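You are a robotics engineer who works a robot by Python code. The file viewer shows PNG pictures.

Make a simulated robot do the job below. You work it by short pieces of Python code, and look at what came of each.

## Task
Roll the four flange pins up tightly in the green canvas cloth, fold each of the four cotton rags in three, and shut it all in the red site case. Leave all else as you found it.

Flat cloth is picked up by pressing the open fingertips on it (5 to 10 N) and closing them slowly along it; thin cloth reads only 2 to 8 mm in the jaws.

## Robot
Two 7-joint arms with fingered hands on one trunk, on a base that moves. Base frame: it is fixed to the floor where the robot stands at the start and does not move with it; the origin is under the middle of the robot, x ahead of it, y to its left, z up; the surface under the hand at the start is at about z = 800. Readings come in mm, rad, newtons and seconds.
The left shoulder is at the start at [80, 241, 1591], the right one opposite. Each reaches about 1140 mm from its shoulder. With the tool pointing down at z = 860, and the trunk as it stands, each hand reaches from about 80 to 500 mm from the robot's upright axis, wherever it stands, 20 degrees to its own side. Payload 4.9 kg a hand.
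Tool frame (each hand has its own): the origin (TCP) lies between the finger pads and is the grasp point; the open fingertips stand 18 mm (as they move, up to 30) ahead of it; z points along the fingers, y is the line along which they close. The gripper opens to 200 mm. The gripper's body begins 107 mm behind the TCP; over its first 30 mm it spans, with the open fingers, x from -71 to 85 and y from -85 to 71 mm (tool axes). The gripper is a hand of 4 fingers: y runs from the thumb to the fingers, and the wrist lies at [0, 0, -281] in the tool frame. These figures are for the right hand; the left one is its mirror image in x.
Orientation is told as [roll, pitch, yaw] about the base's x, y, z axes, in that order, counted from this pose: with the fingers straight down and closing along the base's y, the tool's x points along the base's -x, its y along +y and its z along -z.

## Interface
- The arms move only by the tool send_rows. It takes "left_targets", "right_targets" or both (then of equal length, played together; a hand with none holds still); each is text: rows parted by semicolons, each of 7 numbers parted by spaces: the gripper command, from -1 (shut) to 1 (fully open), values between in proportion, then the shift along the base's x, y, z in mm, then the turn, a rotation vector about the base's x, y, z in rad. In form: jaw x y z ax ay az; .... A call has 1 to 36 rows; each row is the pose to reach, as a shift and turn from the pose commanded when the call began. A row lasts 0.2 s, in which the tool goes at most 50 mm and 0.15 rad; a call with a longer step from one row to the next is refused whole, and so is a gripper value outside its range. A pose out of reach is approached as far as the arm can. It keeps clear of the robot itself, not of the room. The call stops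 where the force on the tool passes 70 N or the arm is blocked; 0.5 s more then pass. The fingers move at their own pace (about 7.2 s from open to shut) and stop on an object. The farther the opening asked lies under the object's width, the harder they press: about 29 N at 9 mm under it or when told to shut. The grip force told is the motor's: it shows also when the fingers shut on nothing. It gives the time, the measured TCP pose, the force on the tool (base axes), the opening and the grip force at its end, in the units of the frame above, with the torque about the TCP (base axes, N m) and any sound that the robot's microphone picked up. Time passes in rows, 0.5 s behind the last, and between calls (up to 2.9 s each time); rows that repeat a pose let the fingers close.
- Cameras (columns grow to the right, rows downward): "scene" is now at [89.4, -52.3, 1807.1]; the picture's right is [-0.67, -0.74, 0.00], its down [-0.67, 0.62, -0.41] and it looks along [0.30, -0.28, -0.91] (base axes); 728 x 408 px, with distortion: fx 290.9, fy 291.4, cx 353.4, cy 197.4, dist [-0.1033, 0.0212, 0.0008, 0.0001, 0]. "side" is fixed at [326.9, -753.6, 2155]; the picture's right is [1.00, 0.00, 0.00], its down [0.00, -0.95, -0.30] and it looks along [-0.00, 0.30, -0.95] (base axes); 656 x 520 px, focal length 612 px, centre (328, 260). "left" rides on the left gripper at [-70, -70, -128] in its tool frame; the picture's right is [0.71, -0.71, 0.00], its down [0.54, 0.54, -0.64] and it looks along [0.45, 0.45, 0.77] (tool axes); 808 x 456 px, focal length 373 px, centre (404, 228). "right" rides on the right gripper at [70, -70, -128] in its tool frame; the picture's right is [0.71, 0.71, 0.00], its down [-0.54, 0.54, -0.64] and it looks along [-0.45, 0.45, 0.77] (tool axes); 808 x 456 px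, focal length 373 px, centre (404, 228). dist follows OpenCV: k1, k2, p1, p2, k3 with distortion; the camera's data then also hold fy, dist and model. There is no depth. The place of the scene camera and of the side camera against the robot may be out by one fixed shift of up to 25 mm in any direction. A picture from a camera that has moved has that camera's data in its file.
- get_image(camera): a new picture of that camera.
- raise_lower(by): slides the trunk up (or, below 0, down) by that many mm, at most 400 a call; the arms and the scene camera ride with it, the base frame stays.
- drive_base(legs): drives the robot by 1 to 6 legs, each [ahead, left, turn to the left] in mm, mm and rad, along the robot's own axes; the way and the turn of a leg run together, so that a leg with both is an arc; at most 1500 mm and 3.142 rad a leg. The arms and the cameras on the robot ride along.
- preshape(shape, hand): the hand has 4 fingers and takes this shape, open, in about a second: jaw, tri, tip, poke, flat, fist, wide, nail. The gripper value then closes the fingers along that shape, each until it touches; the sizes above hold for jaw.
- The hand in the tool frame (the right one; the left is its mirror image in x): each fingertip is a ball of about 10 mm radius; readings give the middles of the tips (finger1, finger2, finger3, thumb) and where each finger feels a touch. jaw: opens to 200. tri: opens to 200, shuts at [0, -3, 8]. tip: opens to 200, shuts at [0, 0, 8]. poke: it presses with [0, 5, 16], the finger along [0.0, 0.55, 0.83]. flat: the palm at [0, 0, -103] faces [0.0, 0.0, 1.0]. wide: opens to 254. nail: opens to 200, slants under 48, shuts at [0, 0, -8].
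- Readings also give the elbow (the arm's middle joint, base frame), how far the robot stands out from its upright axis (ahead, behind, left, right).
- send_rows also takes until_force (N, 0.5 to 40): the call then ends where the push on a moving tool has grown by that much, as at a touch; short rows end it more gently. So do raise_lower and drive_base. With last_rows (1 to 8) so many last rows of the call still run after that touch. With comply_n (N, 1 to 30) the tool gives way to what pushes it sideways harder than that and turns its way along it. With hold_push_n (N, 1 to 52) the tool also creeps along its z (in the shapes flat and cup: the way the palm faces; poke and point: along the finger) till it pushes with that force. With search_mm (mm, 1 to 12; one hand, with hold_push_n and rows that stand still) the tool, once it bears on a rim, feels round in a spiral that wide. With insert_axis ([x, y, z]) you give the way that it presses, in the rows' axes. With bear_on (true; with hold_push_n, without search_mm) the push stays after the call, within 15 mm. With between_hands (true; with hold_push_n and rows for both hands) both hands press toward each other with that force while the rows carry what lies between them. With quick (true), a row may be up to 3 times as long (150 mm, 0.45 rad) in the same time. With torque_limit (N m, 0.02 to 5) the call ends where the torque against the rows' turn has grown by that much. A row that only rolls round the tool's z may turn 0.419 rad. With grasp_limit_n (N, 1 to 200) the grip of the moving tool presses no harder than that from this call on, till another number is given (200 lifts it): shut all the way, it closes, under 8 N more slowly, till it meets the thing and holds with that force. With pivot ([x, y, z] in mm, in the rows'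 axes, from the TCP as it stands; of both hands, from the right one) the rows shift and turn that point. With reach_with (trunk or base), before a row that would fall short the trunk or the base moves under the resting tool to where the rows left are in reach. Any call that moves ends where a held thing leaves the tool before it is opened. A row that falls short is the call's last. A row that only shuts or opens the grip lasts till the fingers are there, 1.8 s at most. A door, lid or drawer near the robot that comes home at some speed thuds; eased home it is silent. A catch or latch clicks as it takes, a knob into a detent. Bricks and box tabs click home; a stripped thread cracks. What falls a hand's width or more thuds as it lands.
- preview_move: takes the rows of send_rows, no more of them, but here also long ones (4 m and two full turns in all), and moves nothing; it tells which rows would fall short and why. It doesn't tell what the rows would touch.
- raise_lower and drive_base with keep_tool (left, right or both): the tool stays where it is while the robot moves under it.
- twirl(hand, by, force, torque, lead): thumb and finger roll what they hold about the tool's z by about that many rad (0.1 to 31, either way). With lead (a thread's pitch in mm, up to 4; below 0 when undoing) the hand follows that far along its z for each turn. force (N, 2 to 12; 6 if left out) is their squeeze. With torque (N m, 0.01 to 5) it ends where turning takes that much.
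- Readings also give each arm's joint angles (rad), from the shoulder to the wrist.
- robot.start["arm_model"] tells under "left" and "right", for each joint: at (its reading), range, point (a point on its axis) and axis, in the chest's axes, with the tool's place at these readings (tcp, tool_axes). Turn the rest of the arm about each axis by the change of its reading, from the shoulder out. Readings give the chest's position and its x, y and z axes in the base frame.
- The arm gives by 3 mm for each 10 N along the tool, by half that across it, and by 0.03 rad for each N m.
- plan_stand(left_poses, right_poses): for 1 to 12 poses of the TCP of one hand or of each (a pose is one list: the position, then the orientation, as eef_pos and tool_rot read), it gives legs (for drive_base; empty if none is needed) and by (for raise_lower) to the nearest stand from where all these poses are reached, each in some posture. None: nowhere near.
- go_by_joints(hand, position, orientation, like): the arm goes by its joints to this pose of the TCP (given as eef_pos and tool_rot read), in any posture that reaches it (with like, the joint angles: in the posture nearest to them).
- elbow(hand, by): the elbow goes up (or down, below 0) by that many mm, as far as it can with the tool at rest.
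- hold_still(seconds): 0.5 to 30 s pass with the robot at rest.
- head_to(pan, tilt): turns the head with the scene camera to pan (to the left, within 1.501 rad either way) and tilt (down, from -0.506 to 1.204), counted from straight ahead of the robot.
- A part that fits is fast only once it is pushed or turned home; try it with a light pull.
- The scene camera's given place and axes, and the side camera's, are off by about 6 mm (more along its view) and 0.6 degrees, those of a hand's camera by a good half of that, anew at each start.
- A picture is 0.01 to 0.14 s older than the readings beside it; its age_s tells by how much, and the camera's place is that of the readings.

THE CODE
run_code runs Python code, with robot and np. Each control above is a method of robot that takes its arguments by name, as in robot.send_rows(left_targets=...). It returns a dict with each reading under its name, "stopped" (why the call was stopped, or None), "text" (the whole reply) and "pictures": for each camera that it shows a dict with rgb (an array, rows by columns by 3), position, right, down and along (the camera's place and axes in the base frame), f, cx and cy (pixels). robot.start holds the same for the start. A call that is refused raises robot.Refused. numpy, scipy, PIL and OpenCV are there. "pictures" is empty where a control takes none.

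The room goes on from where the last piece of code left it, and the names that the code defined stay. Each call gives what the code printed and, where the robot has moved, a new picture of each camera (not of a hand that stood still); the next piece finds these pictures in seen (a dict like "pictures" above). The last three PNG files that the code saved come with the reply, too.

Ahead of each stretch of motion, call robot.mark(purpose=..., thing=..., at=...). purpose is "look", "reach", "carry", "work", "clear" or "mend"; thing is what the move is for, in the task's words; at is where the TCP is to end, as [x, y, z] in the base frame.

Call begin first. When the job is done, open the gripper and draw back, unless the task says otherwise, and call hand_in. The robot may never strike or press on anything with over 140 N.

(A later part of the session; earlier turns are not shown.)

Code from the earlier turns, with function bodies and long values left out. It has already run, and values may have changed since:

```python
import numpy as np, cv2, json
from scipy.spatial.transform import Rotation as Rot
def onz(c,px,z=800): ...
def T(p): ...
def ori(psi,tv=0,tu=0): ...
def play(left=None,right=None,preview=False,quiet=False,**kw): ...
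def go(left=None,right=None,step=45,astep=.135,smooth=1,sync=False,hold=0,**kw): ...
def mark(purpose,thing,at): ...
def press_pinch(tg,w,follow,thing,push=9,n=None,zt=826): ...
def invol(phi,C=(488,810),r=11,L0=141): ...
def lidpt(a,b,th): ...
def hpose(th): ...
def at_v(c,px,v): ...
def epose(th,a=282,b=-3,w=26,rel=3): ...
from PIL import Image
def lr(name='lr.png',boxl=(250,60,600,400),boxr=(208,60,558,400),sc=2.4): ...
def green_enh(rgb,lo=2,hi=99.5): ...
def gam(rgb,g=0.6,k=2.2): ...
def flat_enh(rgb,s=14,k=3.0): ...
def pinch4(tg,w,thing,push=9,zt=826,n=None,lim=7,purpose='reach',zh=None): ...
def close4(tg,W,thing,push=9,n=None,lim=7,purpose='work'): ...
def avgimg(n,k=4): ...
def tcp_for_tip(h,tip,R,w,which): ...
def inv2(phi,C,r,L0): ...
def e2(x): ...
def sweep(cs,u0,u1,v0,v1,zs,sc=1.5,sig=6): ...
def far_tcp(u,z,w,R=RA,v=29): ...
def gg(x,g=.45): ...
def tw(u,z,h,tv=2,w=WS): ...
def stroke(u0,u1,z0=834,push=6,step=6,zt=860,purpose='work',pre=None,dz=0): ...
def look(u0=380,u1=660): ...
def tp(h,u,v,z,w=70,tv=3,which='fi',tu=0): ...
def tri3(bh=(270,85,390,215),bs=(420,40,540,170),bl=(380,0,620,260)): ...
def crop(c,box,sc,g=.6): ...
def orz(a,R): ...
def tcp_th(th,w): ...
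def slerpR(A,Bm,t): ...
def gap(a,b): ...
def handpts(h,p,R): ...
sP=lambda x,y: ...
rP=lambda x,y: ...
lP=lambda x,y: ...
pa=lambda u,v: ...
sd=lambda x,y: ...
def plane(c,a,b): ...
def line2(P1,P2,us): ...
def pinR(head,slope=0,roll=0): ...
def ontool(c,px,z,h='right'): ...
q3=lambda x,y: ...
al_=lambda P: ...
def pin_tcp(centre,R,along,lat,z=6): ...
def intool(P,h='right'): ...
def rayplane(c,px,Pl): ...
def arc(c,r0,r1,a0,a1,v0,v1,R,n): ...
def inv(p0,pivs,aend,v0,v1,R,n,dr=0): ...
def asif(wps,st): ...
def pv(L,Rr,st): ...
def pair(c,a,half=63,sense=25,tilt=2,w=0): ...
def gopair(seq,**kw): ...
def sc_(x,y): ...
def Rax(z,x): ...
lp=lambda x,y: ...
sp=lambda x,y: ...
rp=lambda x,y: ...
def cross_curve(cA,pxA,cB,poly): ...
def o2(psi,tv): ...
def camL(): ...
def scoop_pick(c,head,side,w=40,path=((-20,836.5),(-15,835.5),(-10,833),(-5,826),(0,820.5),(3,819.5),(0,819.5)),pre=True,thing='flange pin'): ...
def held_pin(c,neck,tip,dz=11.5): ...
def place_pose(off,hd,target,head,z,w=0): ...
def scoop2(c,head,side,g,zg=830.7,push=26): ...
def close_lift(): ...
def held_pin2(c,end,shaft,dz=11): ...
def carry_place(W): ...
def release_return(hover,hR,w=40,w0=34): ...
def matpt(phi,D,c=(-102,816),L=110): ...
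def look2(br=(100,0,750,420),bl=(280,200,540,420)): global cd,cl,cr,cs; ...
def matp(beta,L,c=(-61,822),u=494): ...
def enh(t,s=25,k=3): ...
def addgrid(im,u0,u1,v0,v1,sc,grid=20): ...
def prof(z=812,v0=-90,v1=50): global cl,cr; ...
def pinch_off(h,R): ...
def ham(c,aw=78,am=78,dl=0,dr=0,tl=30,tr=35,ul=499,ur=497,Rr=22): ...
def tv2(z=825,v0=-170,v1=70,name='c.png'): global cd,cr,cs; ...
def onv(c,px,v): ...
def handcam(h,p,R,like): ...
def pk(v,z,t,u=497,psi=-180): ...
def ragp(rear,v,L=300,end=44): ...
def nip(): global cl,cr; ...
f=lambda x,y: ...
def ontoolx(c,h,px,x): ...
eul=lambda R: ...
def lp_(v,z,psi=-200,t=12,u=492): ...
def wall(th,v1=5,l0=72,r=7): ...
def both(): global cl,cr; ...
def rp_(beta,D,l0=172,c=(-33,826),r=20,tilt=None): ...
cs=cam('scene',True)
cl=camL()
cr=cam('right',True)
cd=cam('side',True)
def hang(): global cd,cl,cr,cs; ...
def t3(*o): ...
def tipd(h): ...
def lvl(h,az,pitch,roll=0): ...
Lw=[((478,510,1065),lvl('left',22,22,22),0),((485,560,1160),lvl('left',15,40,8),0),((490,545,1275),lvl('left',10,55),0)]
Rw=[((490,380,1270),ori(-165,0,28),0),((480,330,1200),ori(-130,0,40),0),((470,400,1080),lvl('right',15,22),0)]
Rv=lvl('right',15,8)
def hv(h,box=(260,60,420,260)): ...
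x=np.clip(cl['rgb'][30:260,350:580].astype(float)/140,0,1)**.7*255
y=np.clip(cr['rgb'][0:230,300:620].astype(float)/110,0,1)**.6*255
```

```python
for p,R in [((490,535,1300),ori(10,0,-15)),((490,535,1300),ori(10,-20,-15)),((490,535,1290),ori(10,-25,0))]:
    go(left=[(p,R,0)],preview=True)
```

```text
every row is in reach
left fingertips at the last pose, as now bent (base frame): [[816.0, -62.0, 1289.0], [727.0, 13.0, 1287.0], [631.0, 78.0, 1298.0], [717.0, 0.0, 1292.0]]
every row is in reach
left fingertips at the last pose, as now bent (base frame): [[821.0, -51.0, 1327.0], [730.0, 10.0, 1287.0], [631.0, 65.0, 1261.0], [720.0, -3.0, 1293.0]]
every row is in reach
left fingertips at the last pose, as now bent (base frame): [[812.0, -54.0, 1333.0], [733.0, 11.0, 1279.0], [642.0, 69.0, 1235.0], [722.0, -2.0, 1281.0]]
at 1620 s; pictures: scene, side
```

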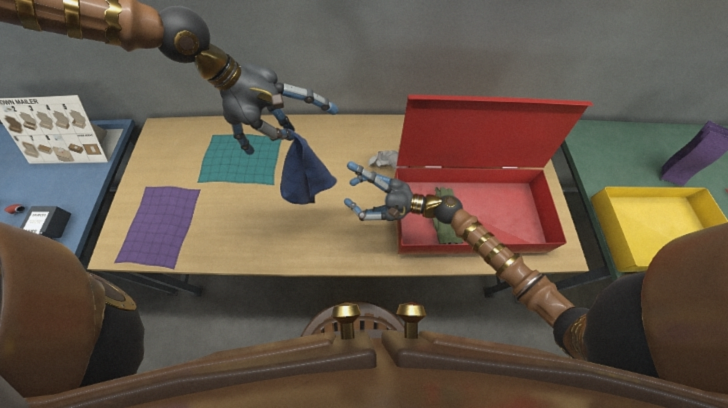

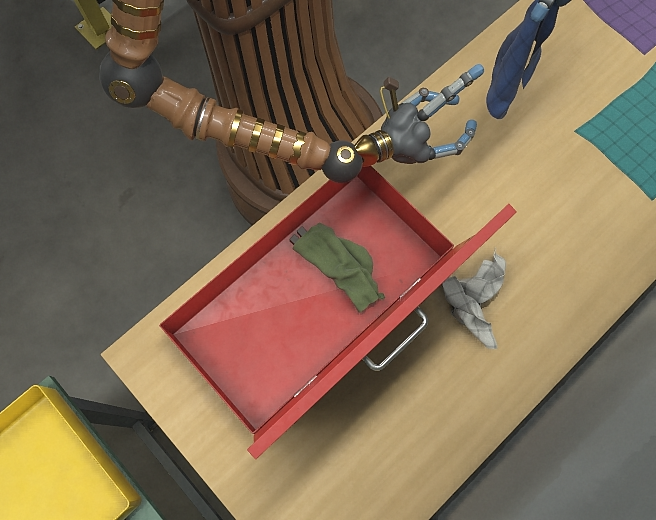

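```python
mark('reach','blue rag',(470,385,1085))
Rv=lvl('right',25,3)
go(left=[((485,530,1305),ori(12,-22,-6),0)],right=[((468,385,1085),Rv,44)],step=20,astep=.1,smooth=2,hold=8)
hang();hv('right')
```

```text
> left_mean force: [-0.54, 1.05, 0.29]
  > right_mean force: [0.38, -0.33, -0.37]
  > left joints allow a turn about the tool's z of: [5.236, 0.0]
  > right joints allow a turn about the tool's z of: [3.665, -2.793]
left T [ 484.3  530.5 1305.7] psi,tv,tu [ 12.2 -22.   -5.6] F [-1.1 -0.1 -0.2] w 0.0 g 13.8 q [0.96, 0.97, -1.4, 2.5, 0.91, -1.95, 3.02]
right T [ 467.5  384.6 1084.9] psi,tv,tu [-91.4 -24.7  86.6] F [ 0.5 -0.1 -0.4] w 43.5 g 0.1 q [1.68, 0.65, -2.38, 1.83, 2.35, -0.45, -0.4]
t 1626.3 stand [ -47.3  372.     0.3 1600.2]
at 1627 s; pictures: scene, right, left, side, a.png, b.png
```

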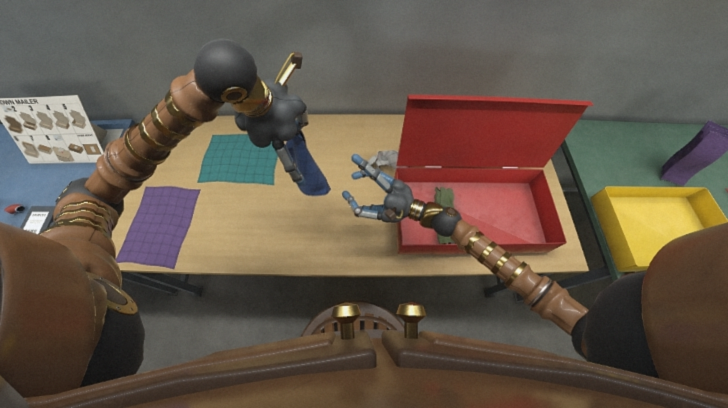

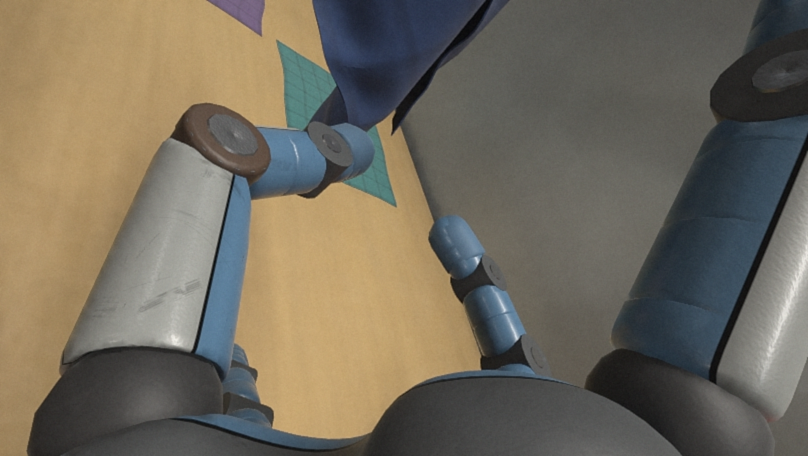

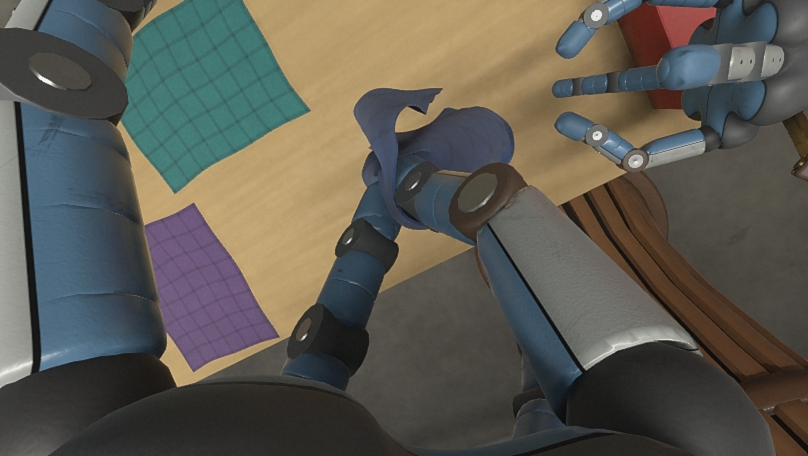

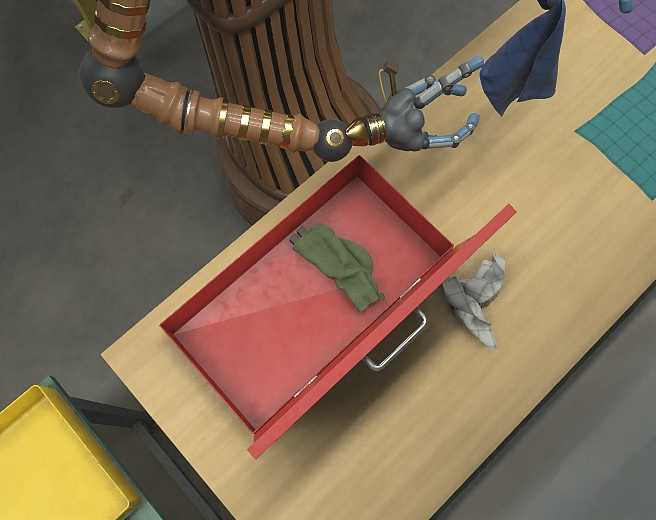

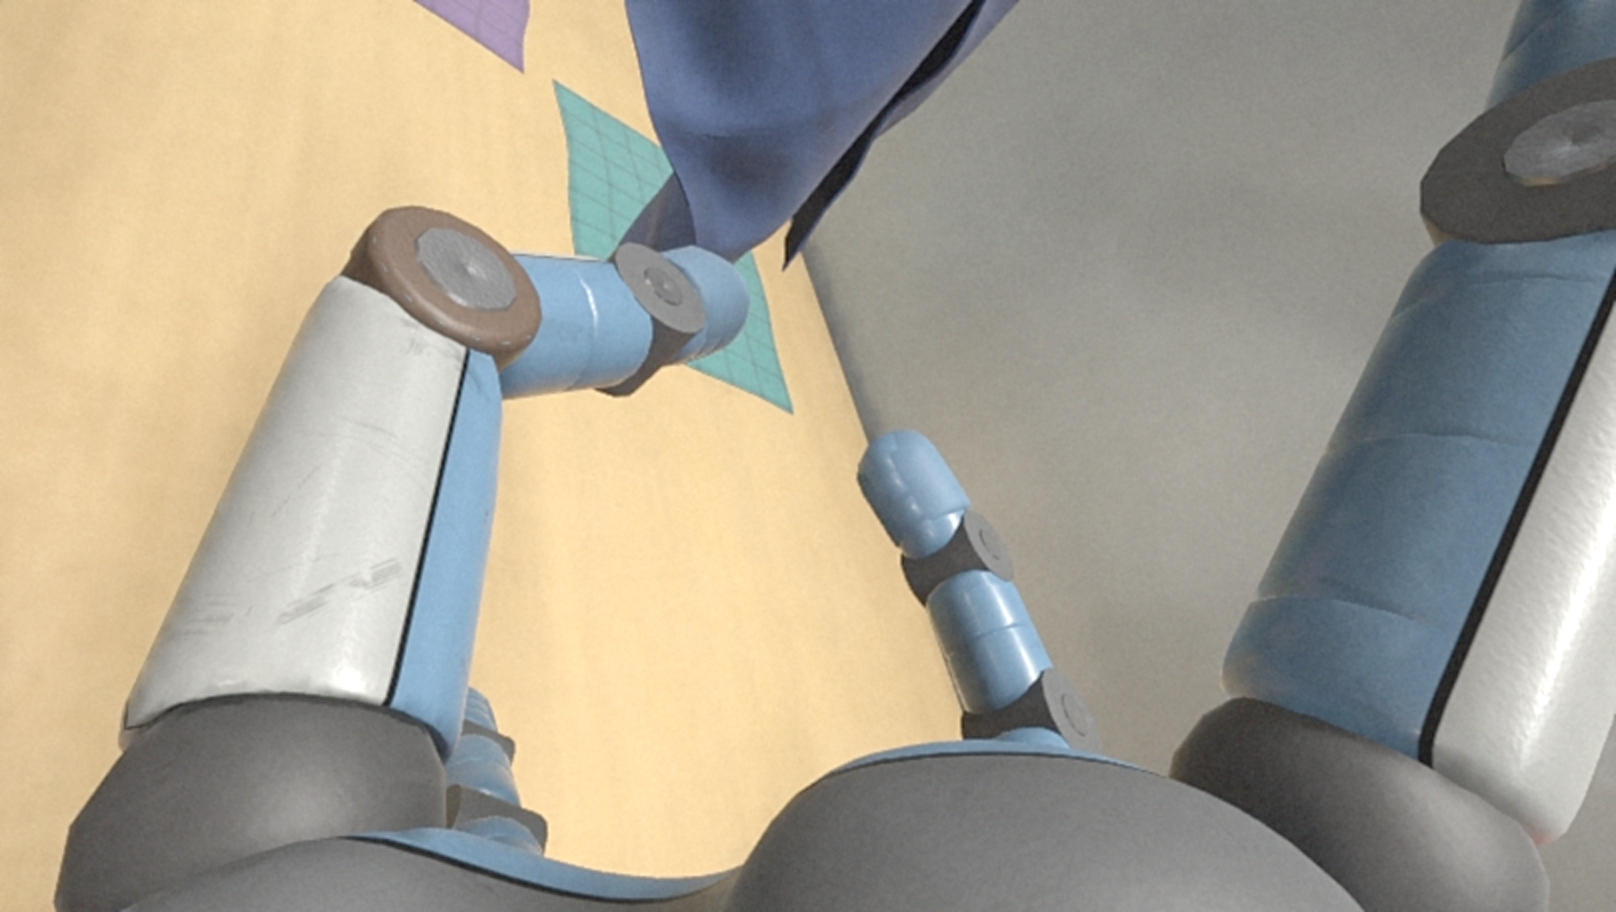

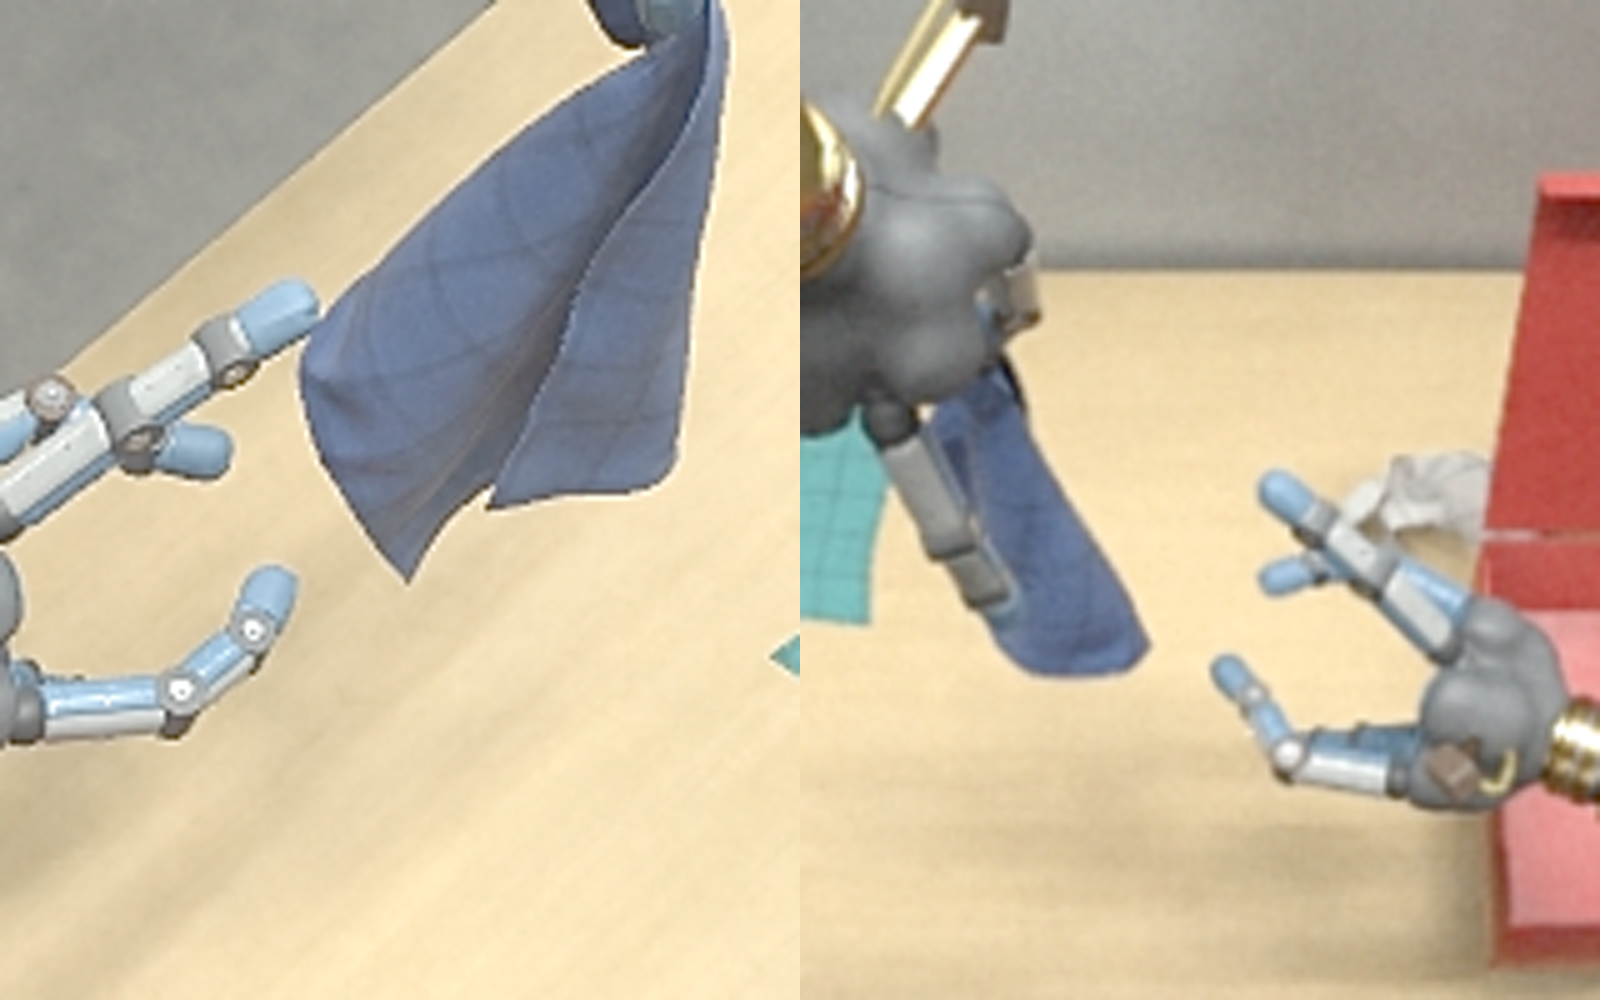

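```python
hang()
A=t3((cr,(392,135)),(cl,(442,88)),(cd,(517.3,102)))
A=t3((cr,(392,135)),(cd,(517.3,102)))
for px in [(405,113),(440,66),(470,38)]:
    print(cross_curve(cr,px,cd,[(517.3,102),(526,82),(532,68),(535,54),(543,42)]))
print('fold',t3((cl,(357,106)),(cd,(555,94))))
print('bulge',t3((cl,(513,130)),(cd,(480,74)),(cs,(329.5,189))))
x=np.clip(cl['rgb'][60:240,340:540].astype(float)/140,0,1)**.7*255
y=np.clip(cr['rgb'][0:180,290:540].astype(float)/110,0,1)**.6*255
Image.fromarray(cv2.resize(np.hstack([x,y]).astype(np.uint8),None,fx=4,fy=4,interpolation=cv2.INTER_CUBIC)).save('a.png')
```

```text
[ 528.  486. 1057.] [3.1, 4.7, 5.2]
[ 531.  492. 1053.] [1.2, 1.2]
(array([ 527.7,  497.6, 1071.8]), np.float64(0.1))
(array([ 523.6,  503.3, 1110.5]), np.float64(0.1))
(array([ 522.5,  501.6, 1135.4]), np.float64(0.1))
[ 564.  573. 1034.] [6.6, 6.6]
fold [ 563.6  573.1 1033.8]
[ 452.  448. 1100.] [8.7, 5.2, 4.8]
bulge [ 452.   448.  1100.2]
at 1627 s; pictures: a.png
```

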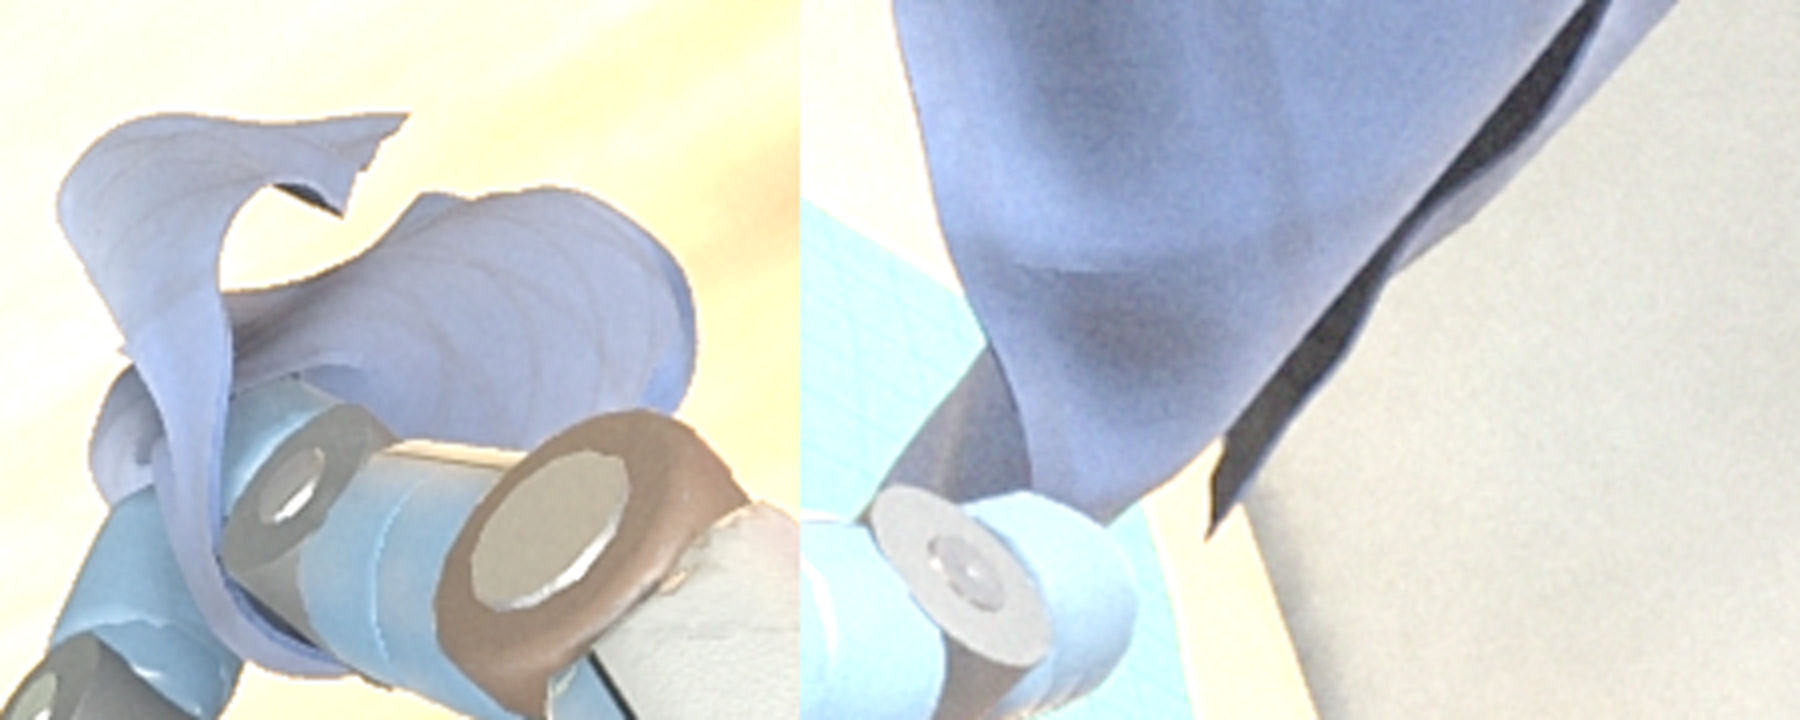

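```python
Rv=lvl('right',12,0);dz=T(Rv[:,2]);g=np.array([541,509,1086.])
mark('reach','blue rag',g)
go(right=[(g-dz*75,Rv,32),(g-dz*35,Rv,32),(g,Rv,32)],step=14,smooth=1,hold=3)
hang();hv('right');Image.fromarray(crop(cl,(300,0,640,260),4)).save('c.png')
```

```text
> left_mean force: [-1.28, 1.22, -0.18]
  > right_mean force: [0.19, -1.16, 0.34]
  > right joints allow a turn about the tool's z of: [3.665, -2.793]
right T [ 541.6  509.6 1086. ] psi,tv,tu [-90.4 -12.   89.9] F [ 0.9 -0.7  0.2] w 31.7 g 0.1 q [1.03, 0.49, -1.84, 1.5, 2.31, -0.64, -0.31]
t 1630.1 stand [ -47.3  372.     0.3 1600.4]
at 1632 s; pictures: scene, right, side, a.png, b.png, c.png
```

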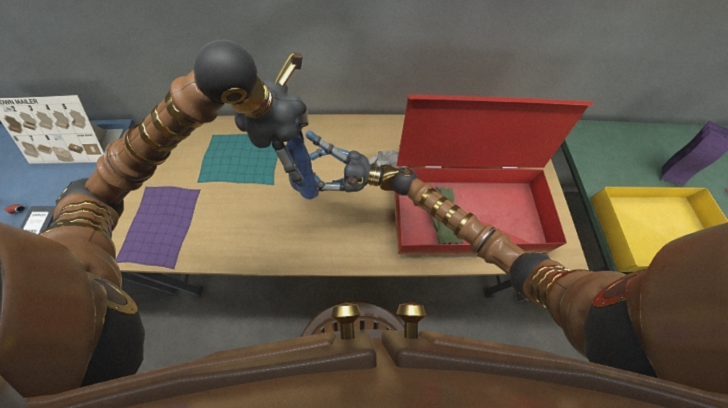

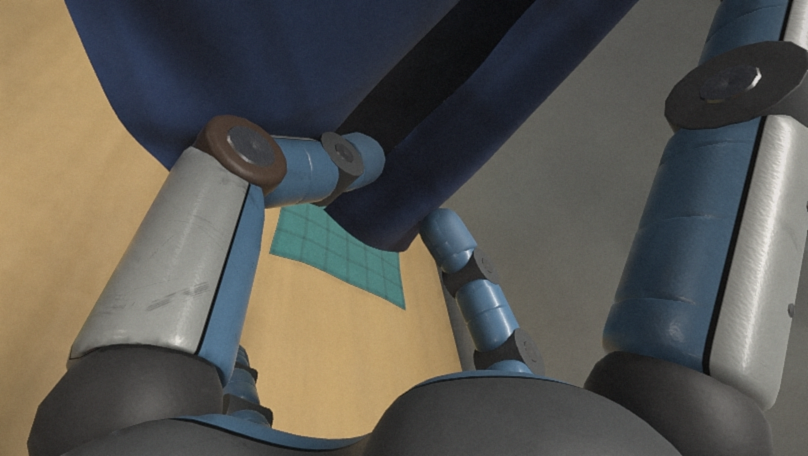

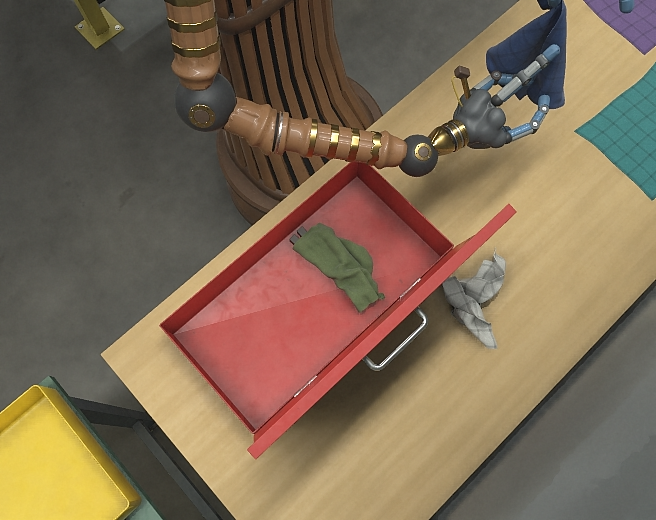

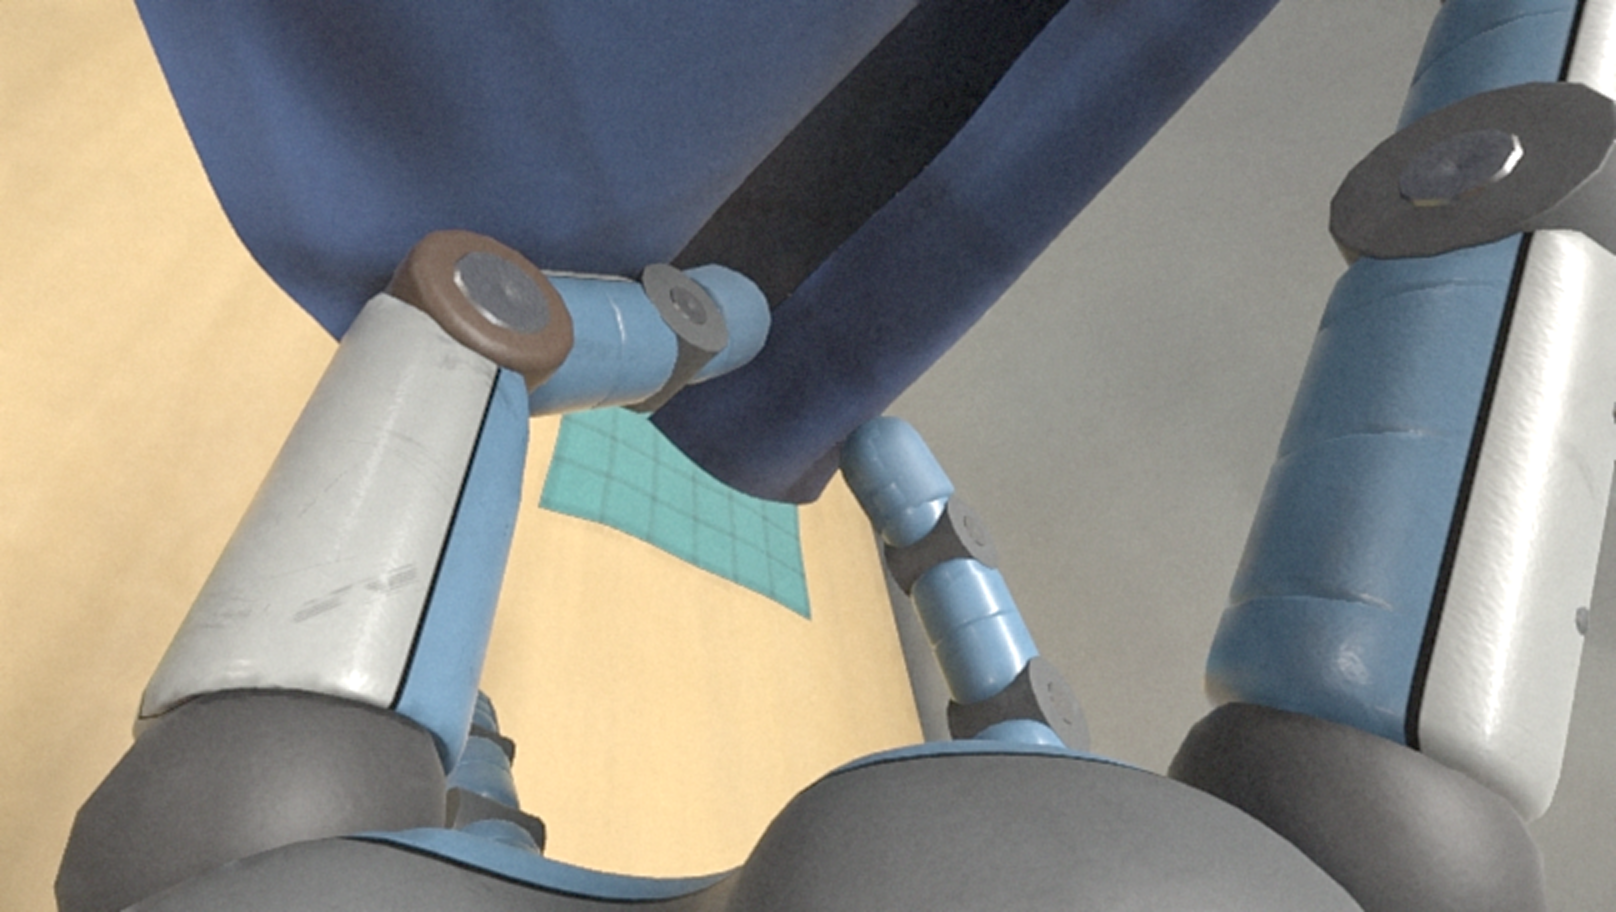

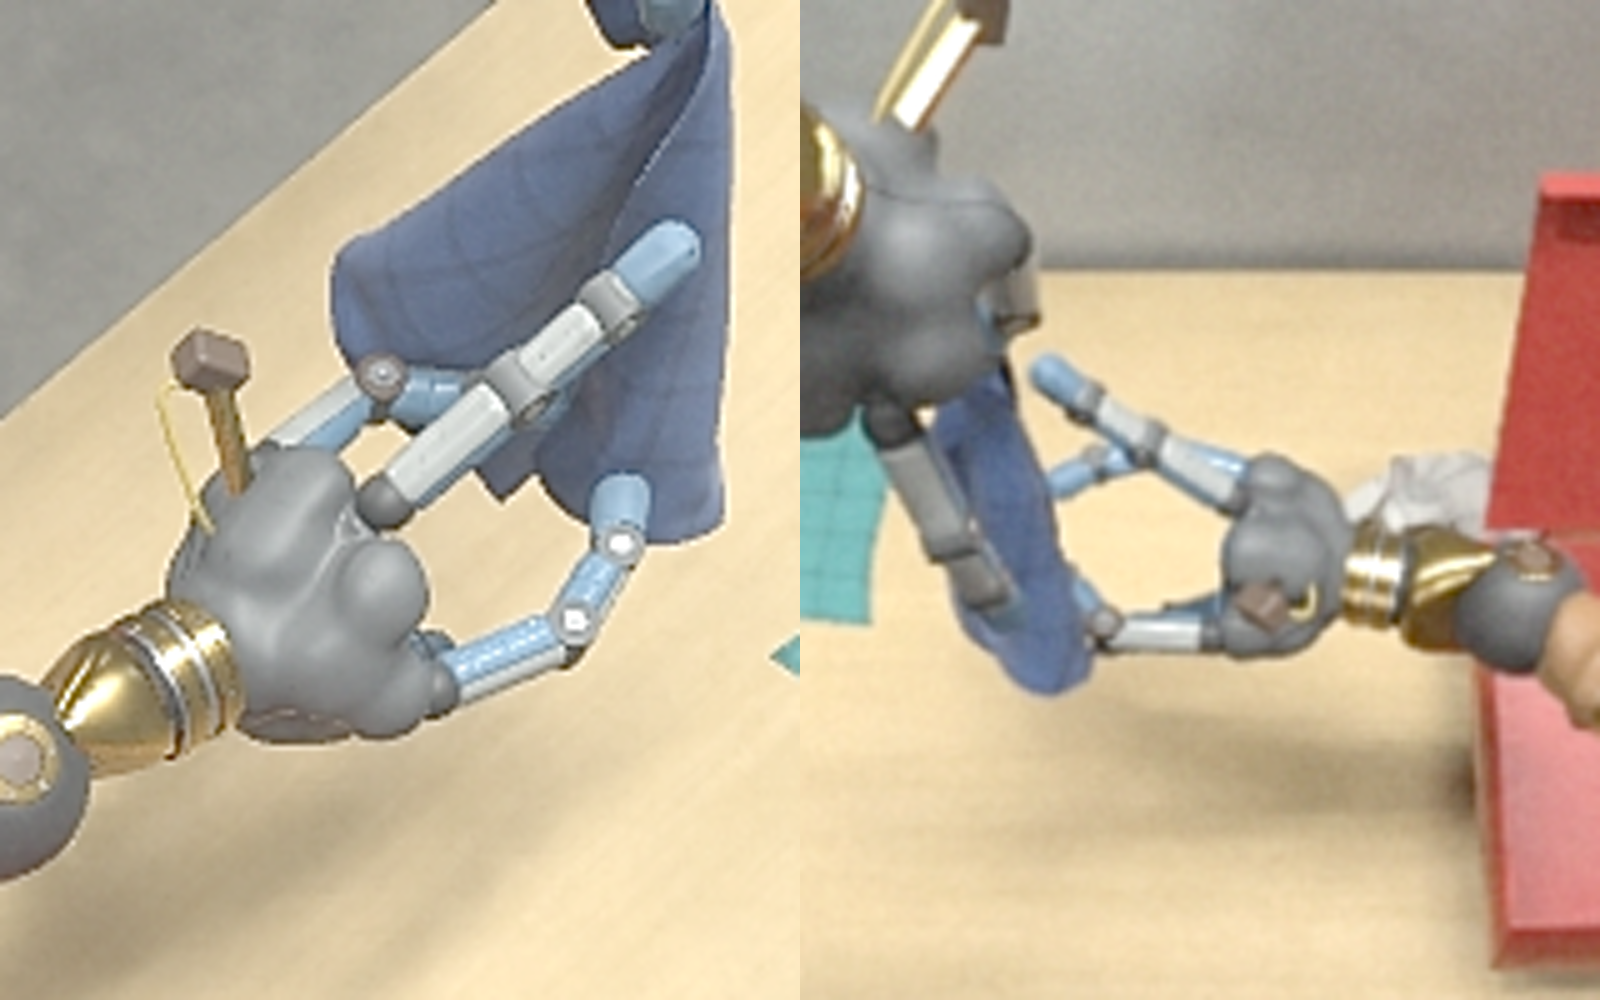

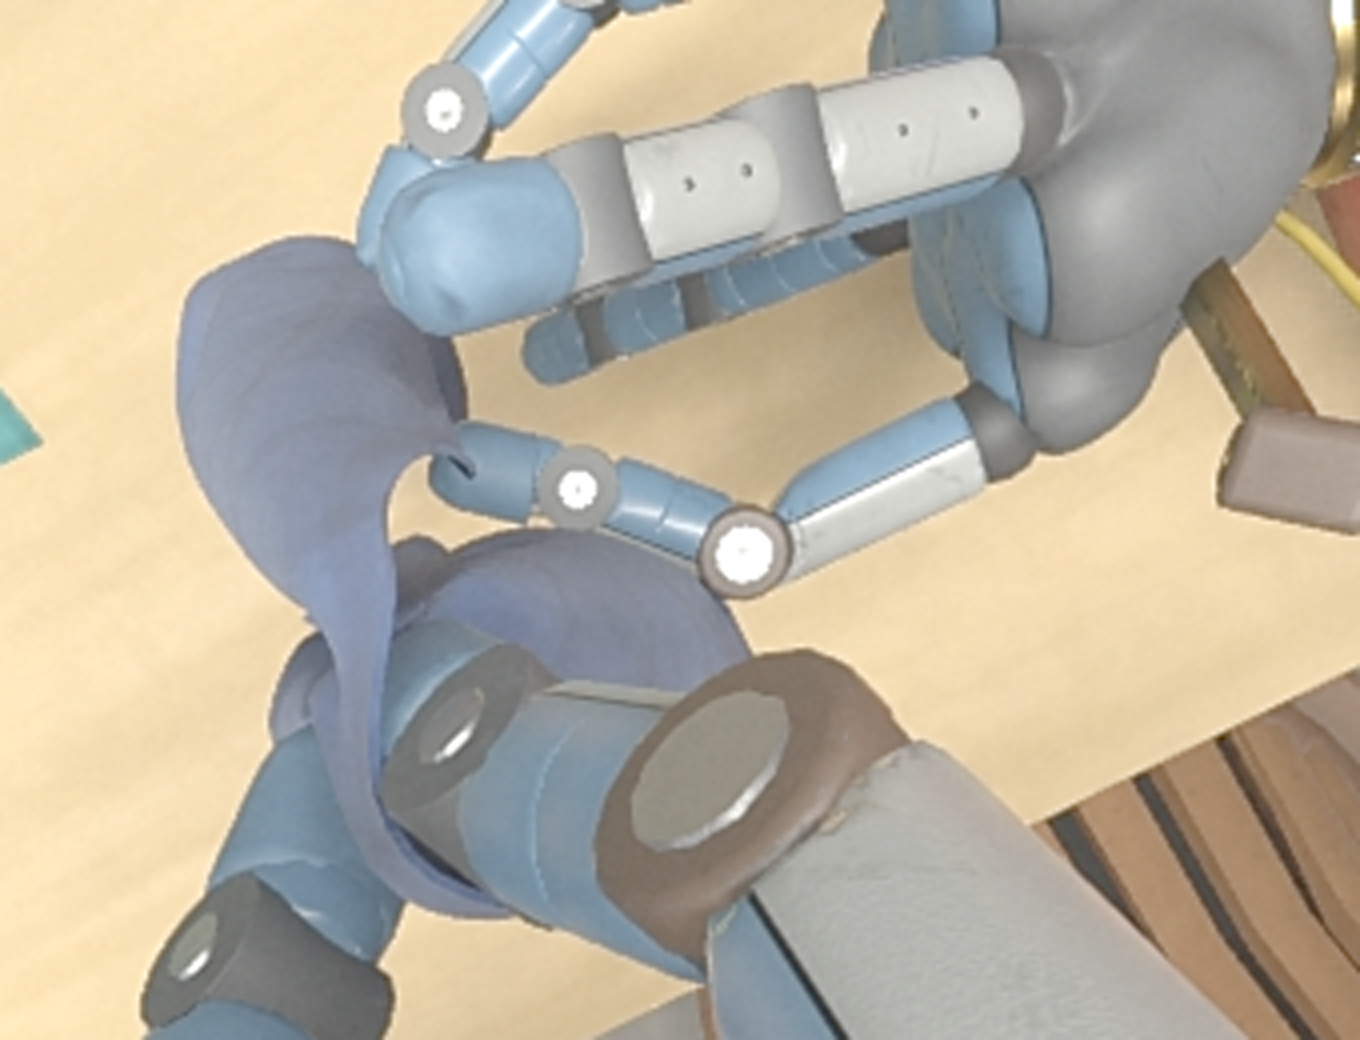

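```python
g2=g+dz*7+np.array([2,0,0])
mark('work','blue rag',g2)
play(right=[(g+dz*4,Rv,26),(g2,Rv,18),(g2,Rv,0),(g2,Rv,0),(g2,Rv,0)],grasp_limit_n=12)
print(tipd('right'))
hang();hv('right');Image.fromarray(crop(cl,(300,0,640,260),4)).save('c.png')
```

```text
> left_mean force: [-1.31, 1.2, -0.16]
  > right_mean force: [-0.23, 0.13, -0.71]
  > right joints allow a turn about the tool's z of: [3.665, -2.793]
right T [ 544.   515.4 1085.8] psi,tv,tu [-89.9 -12.1  90. ] F [-0.1 -0.  -0.8] w 19.1 g 11.6 q [1.01, 0.48, -1.81, 1.49, 2.31, -0.64, -0.32]
t 1633.4 stand [ -47.3  372.     0.3 1600.4]
19.3
at 1635 s; pictures: scene, right, side, a.png, b.png, c.png
```

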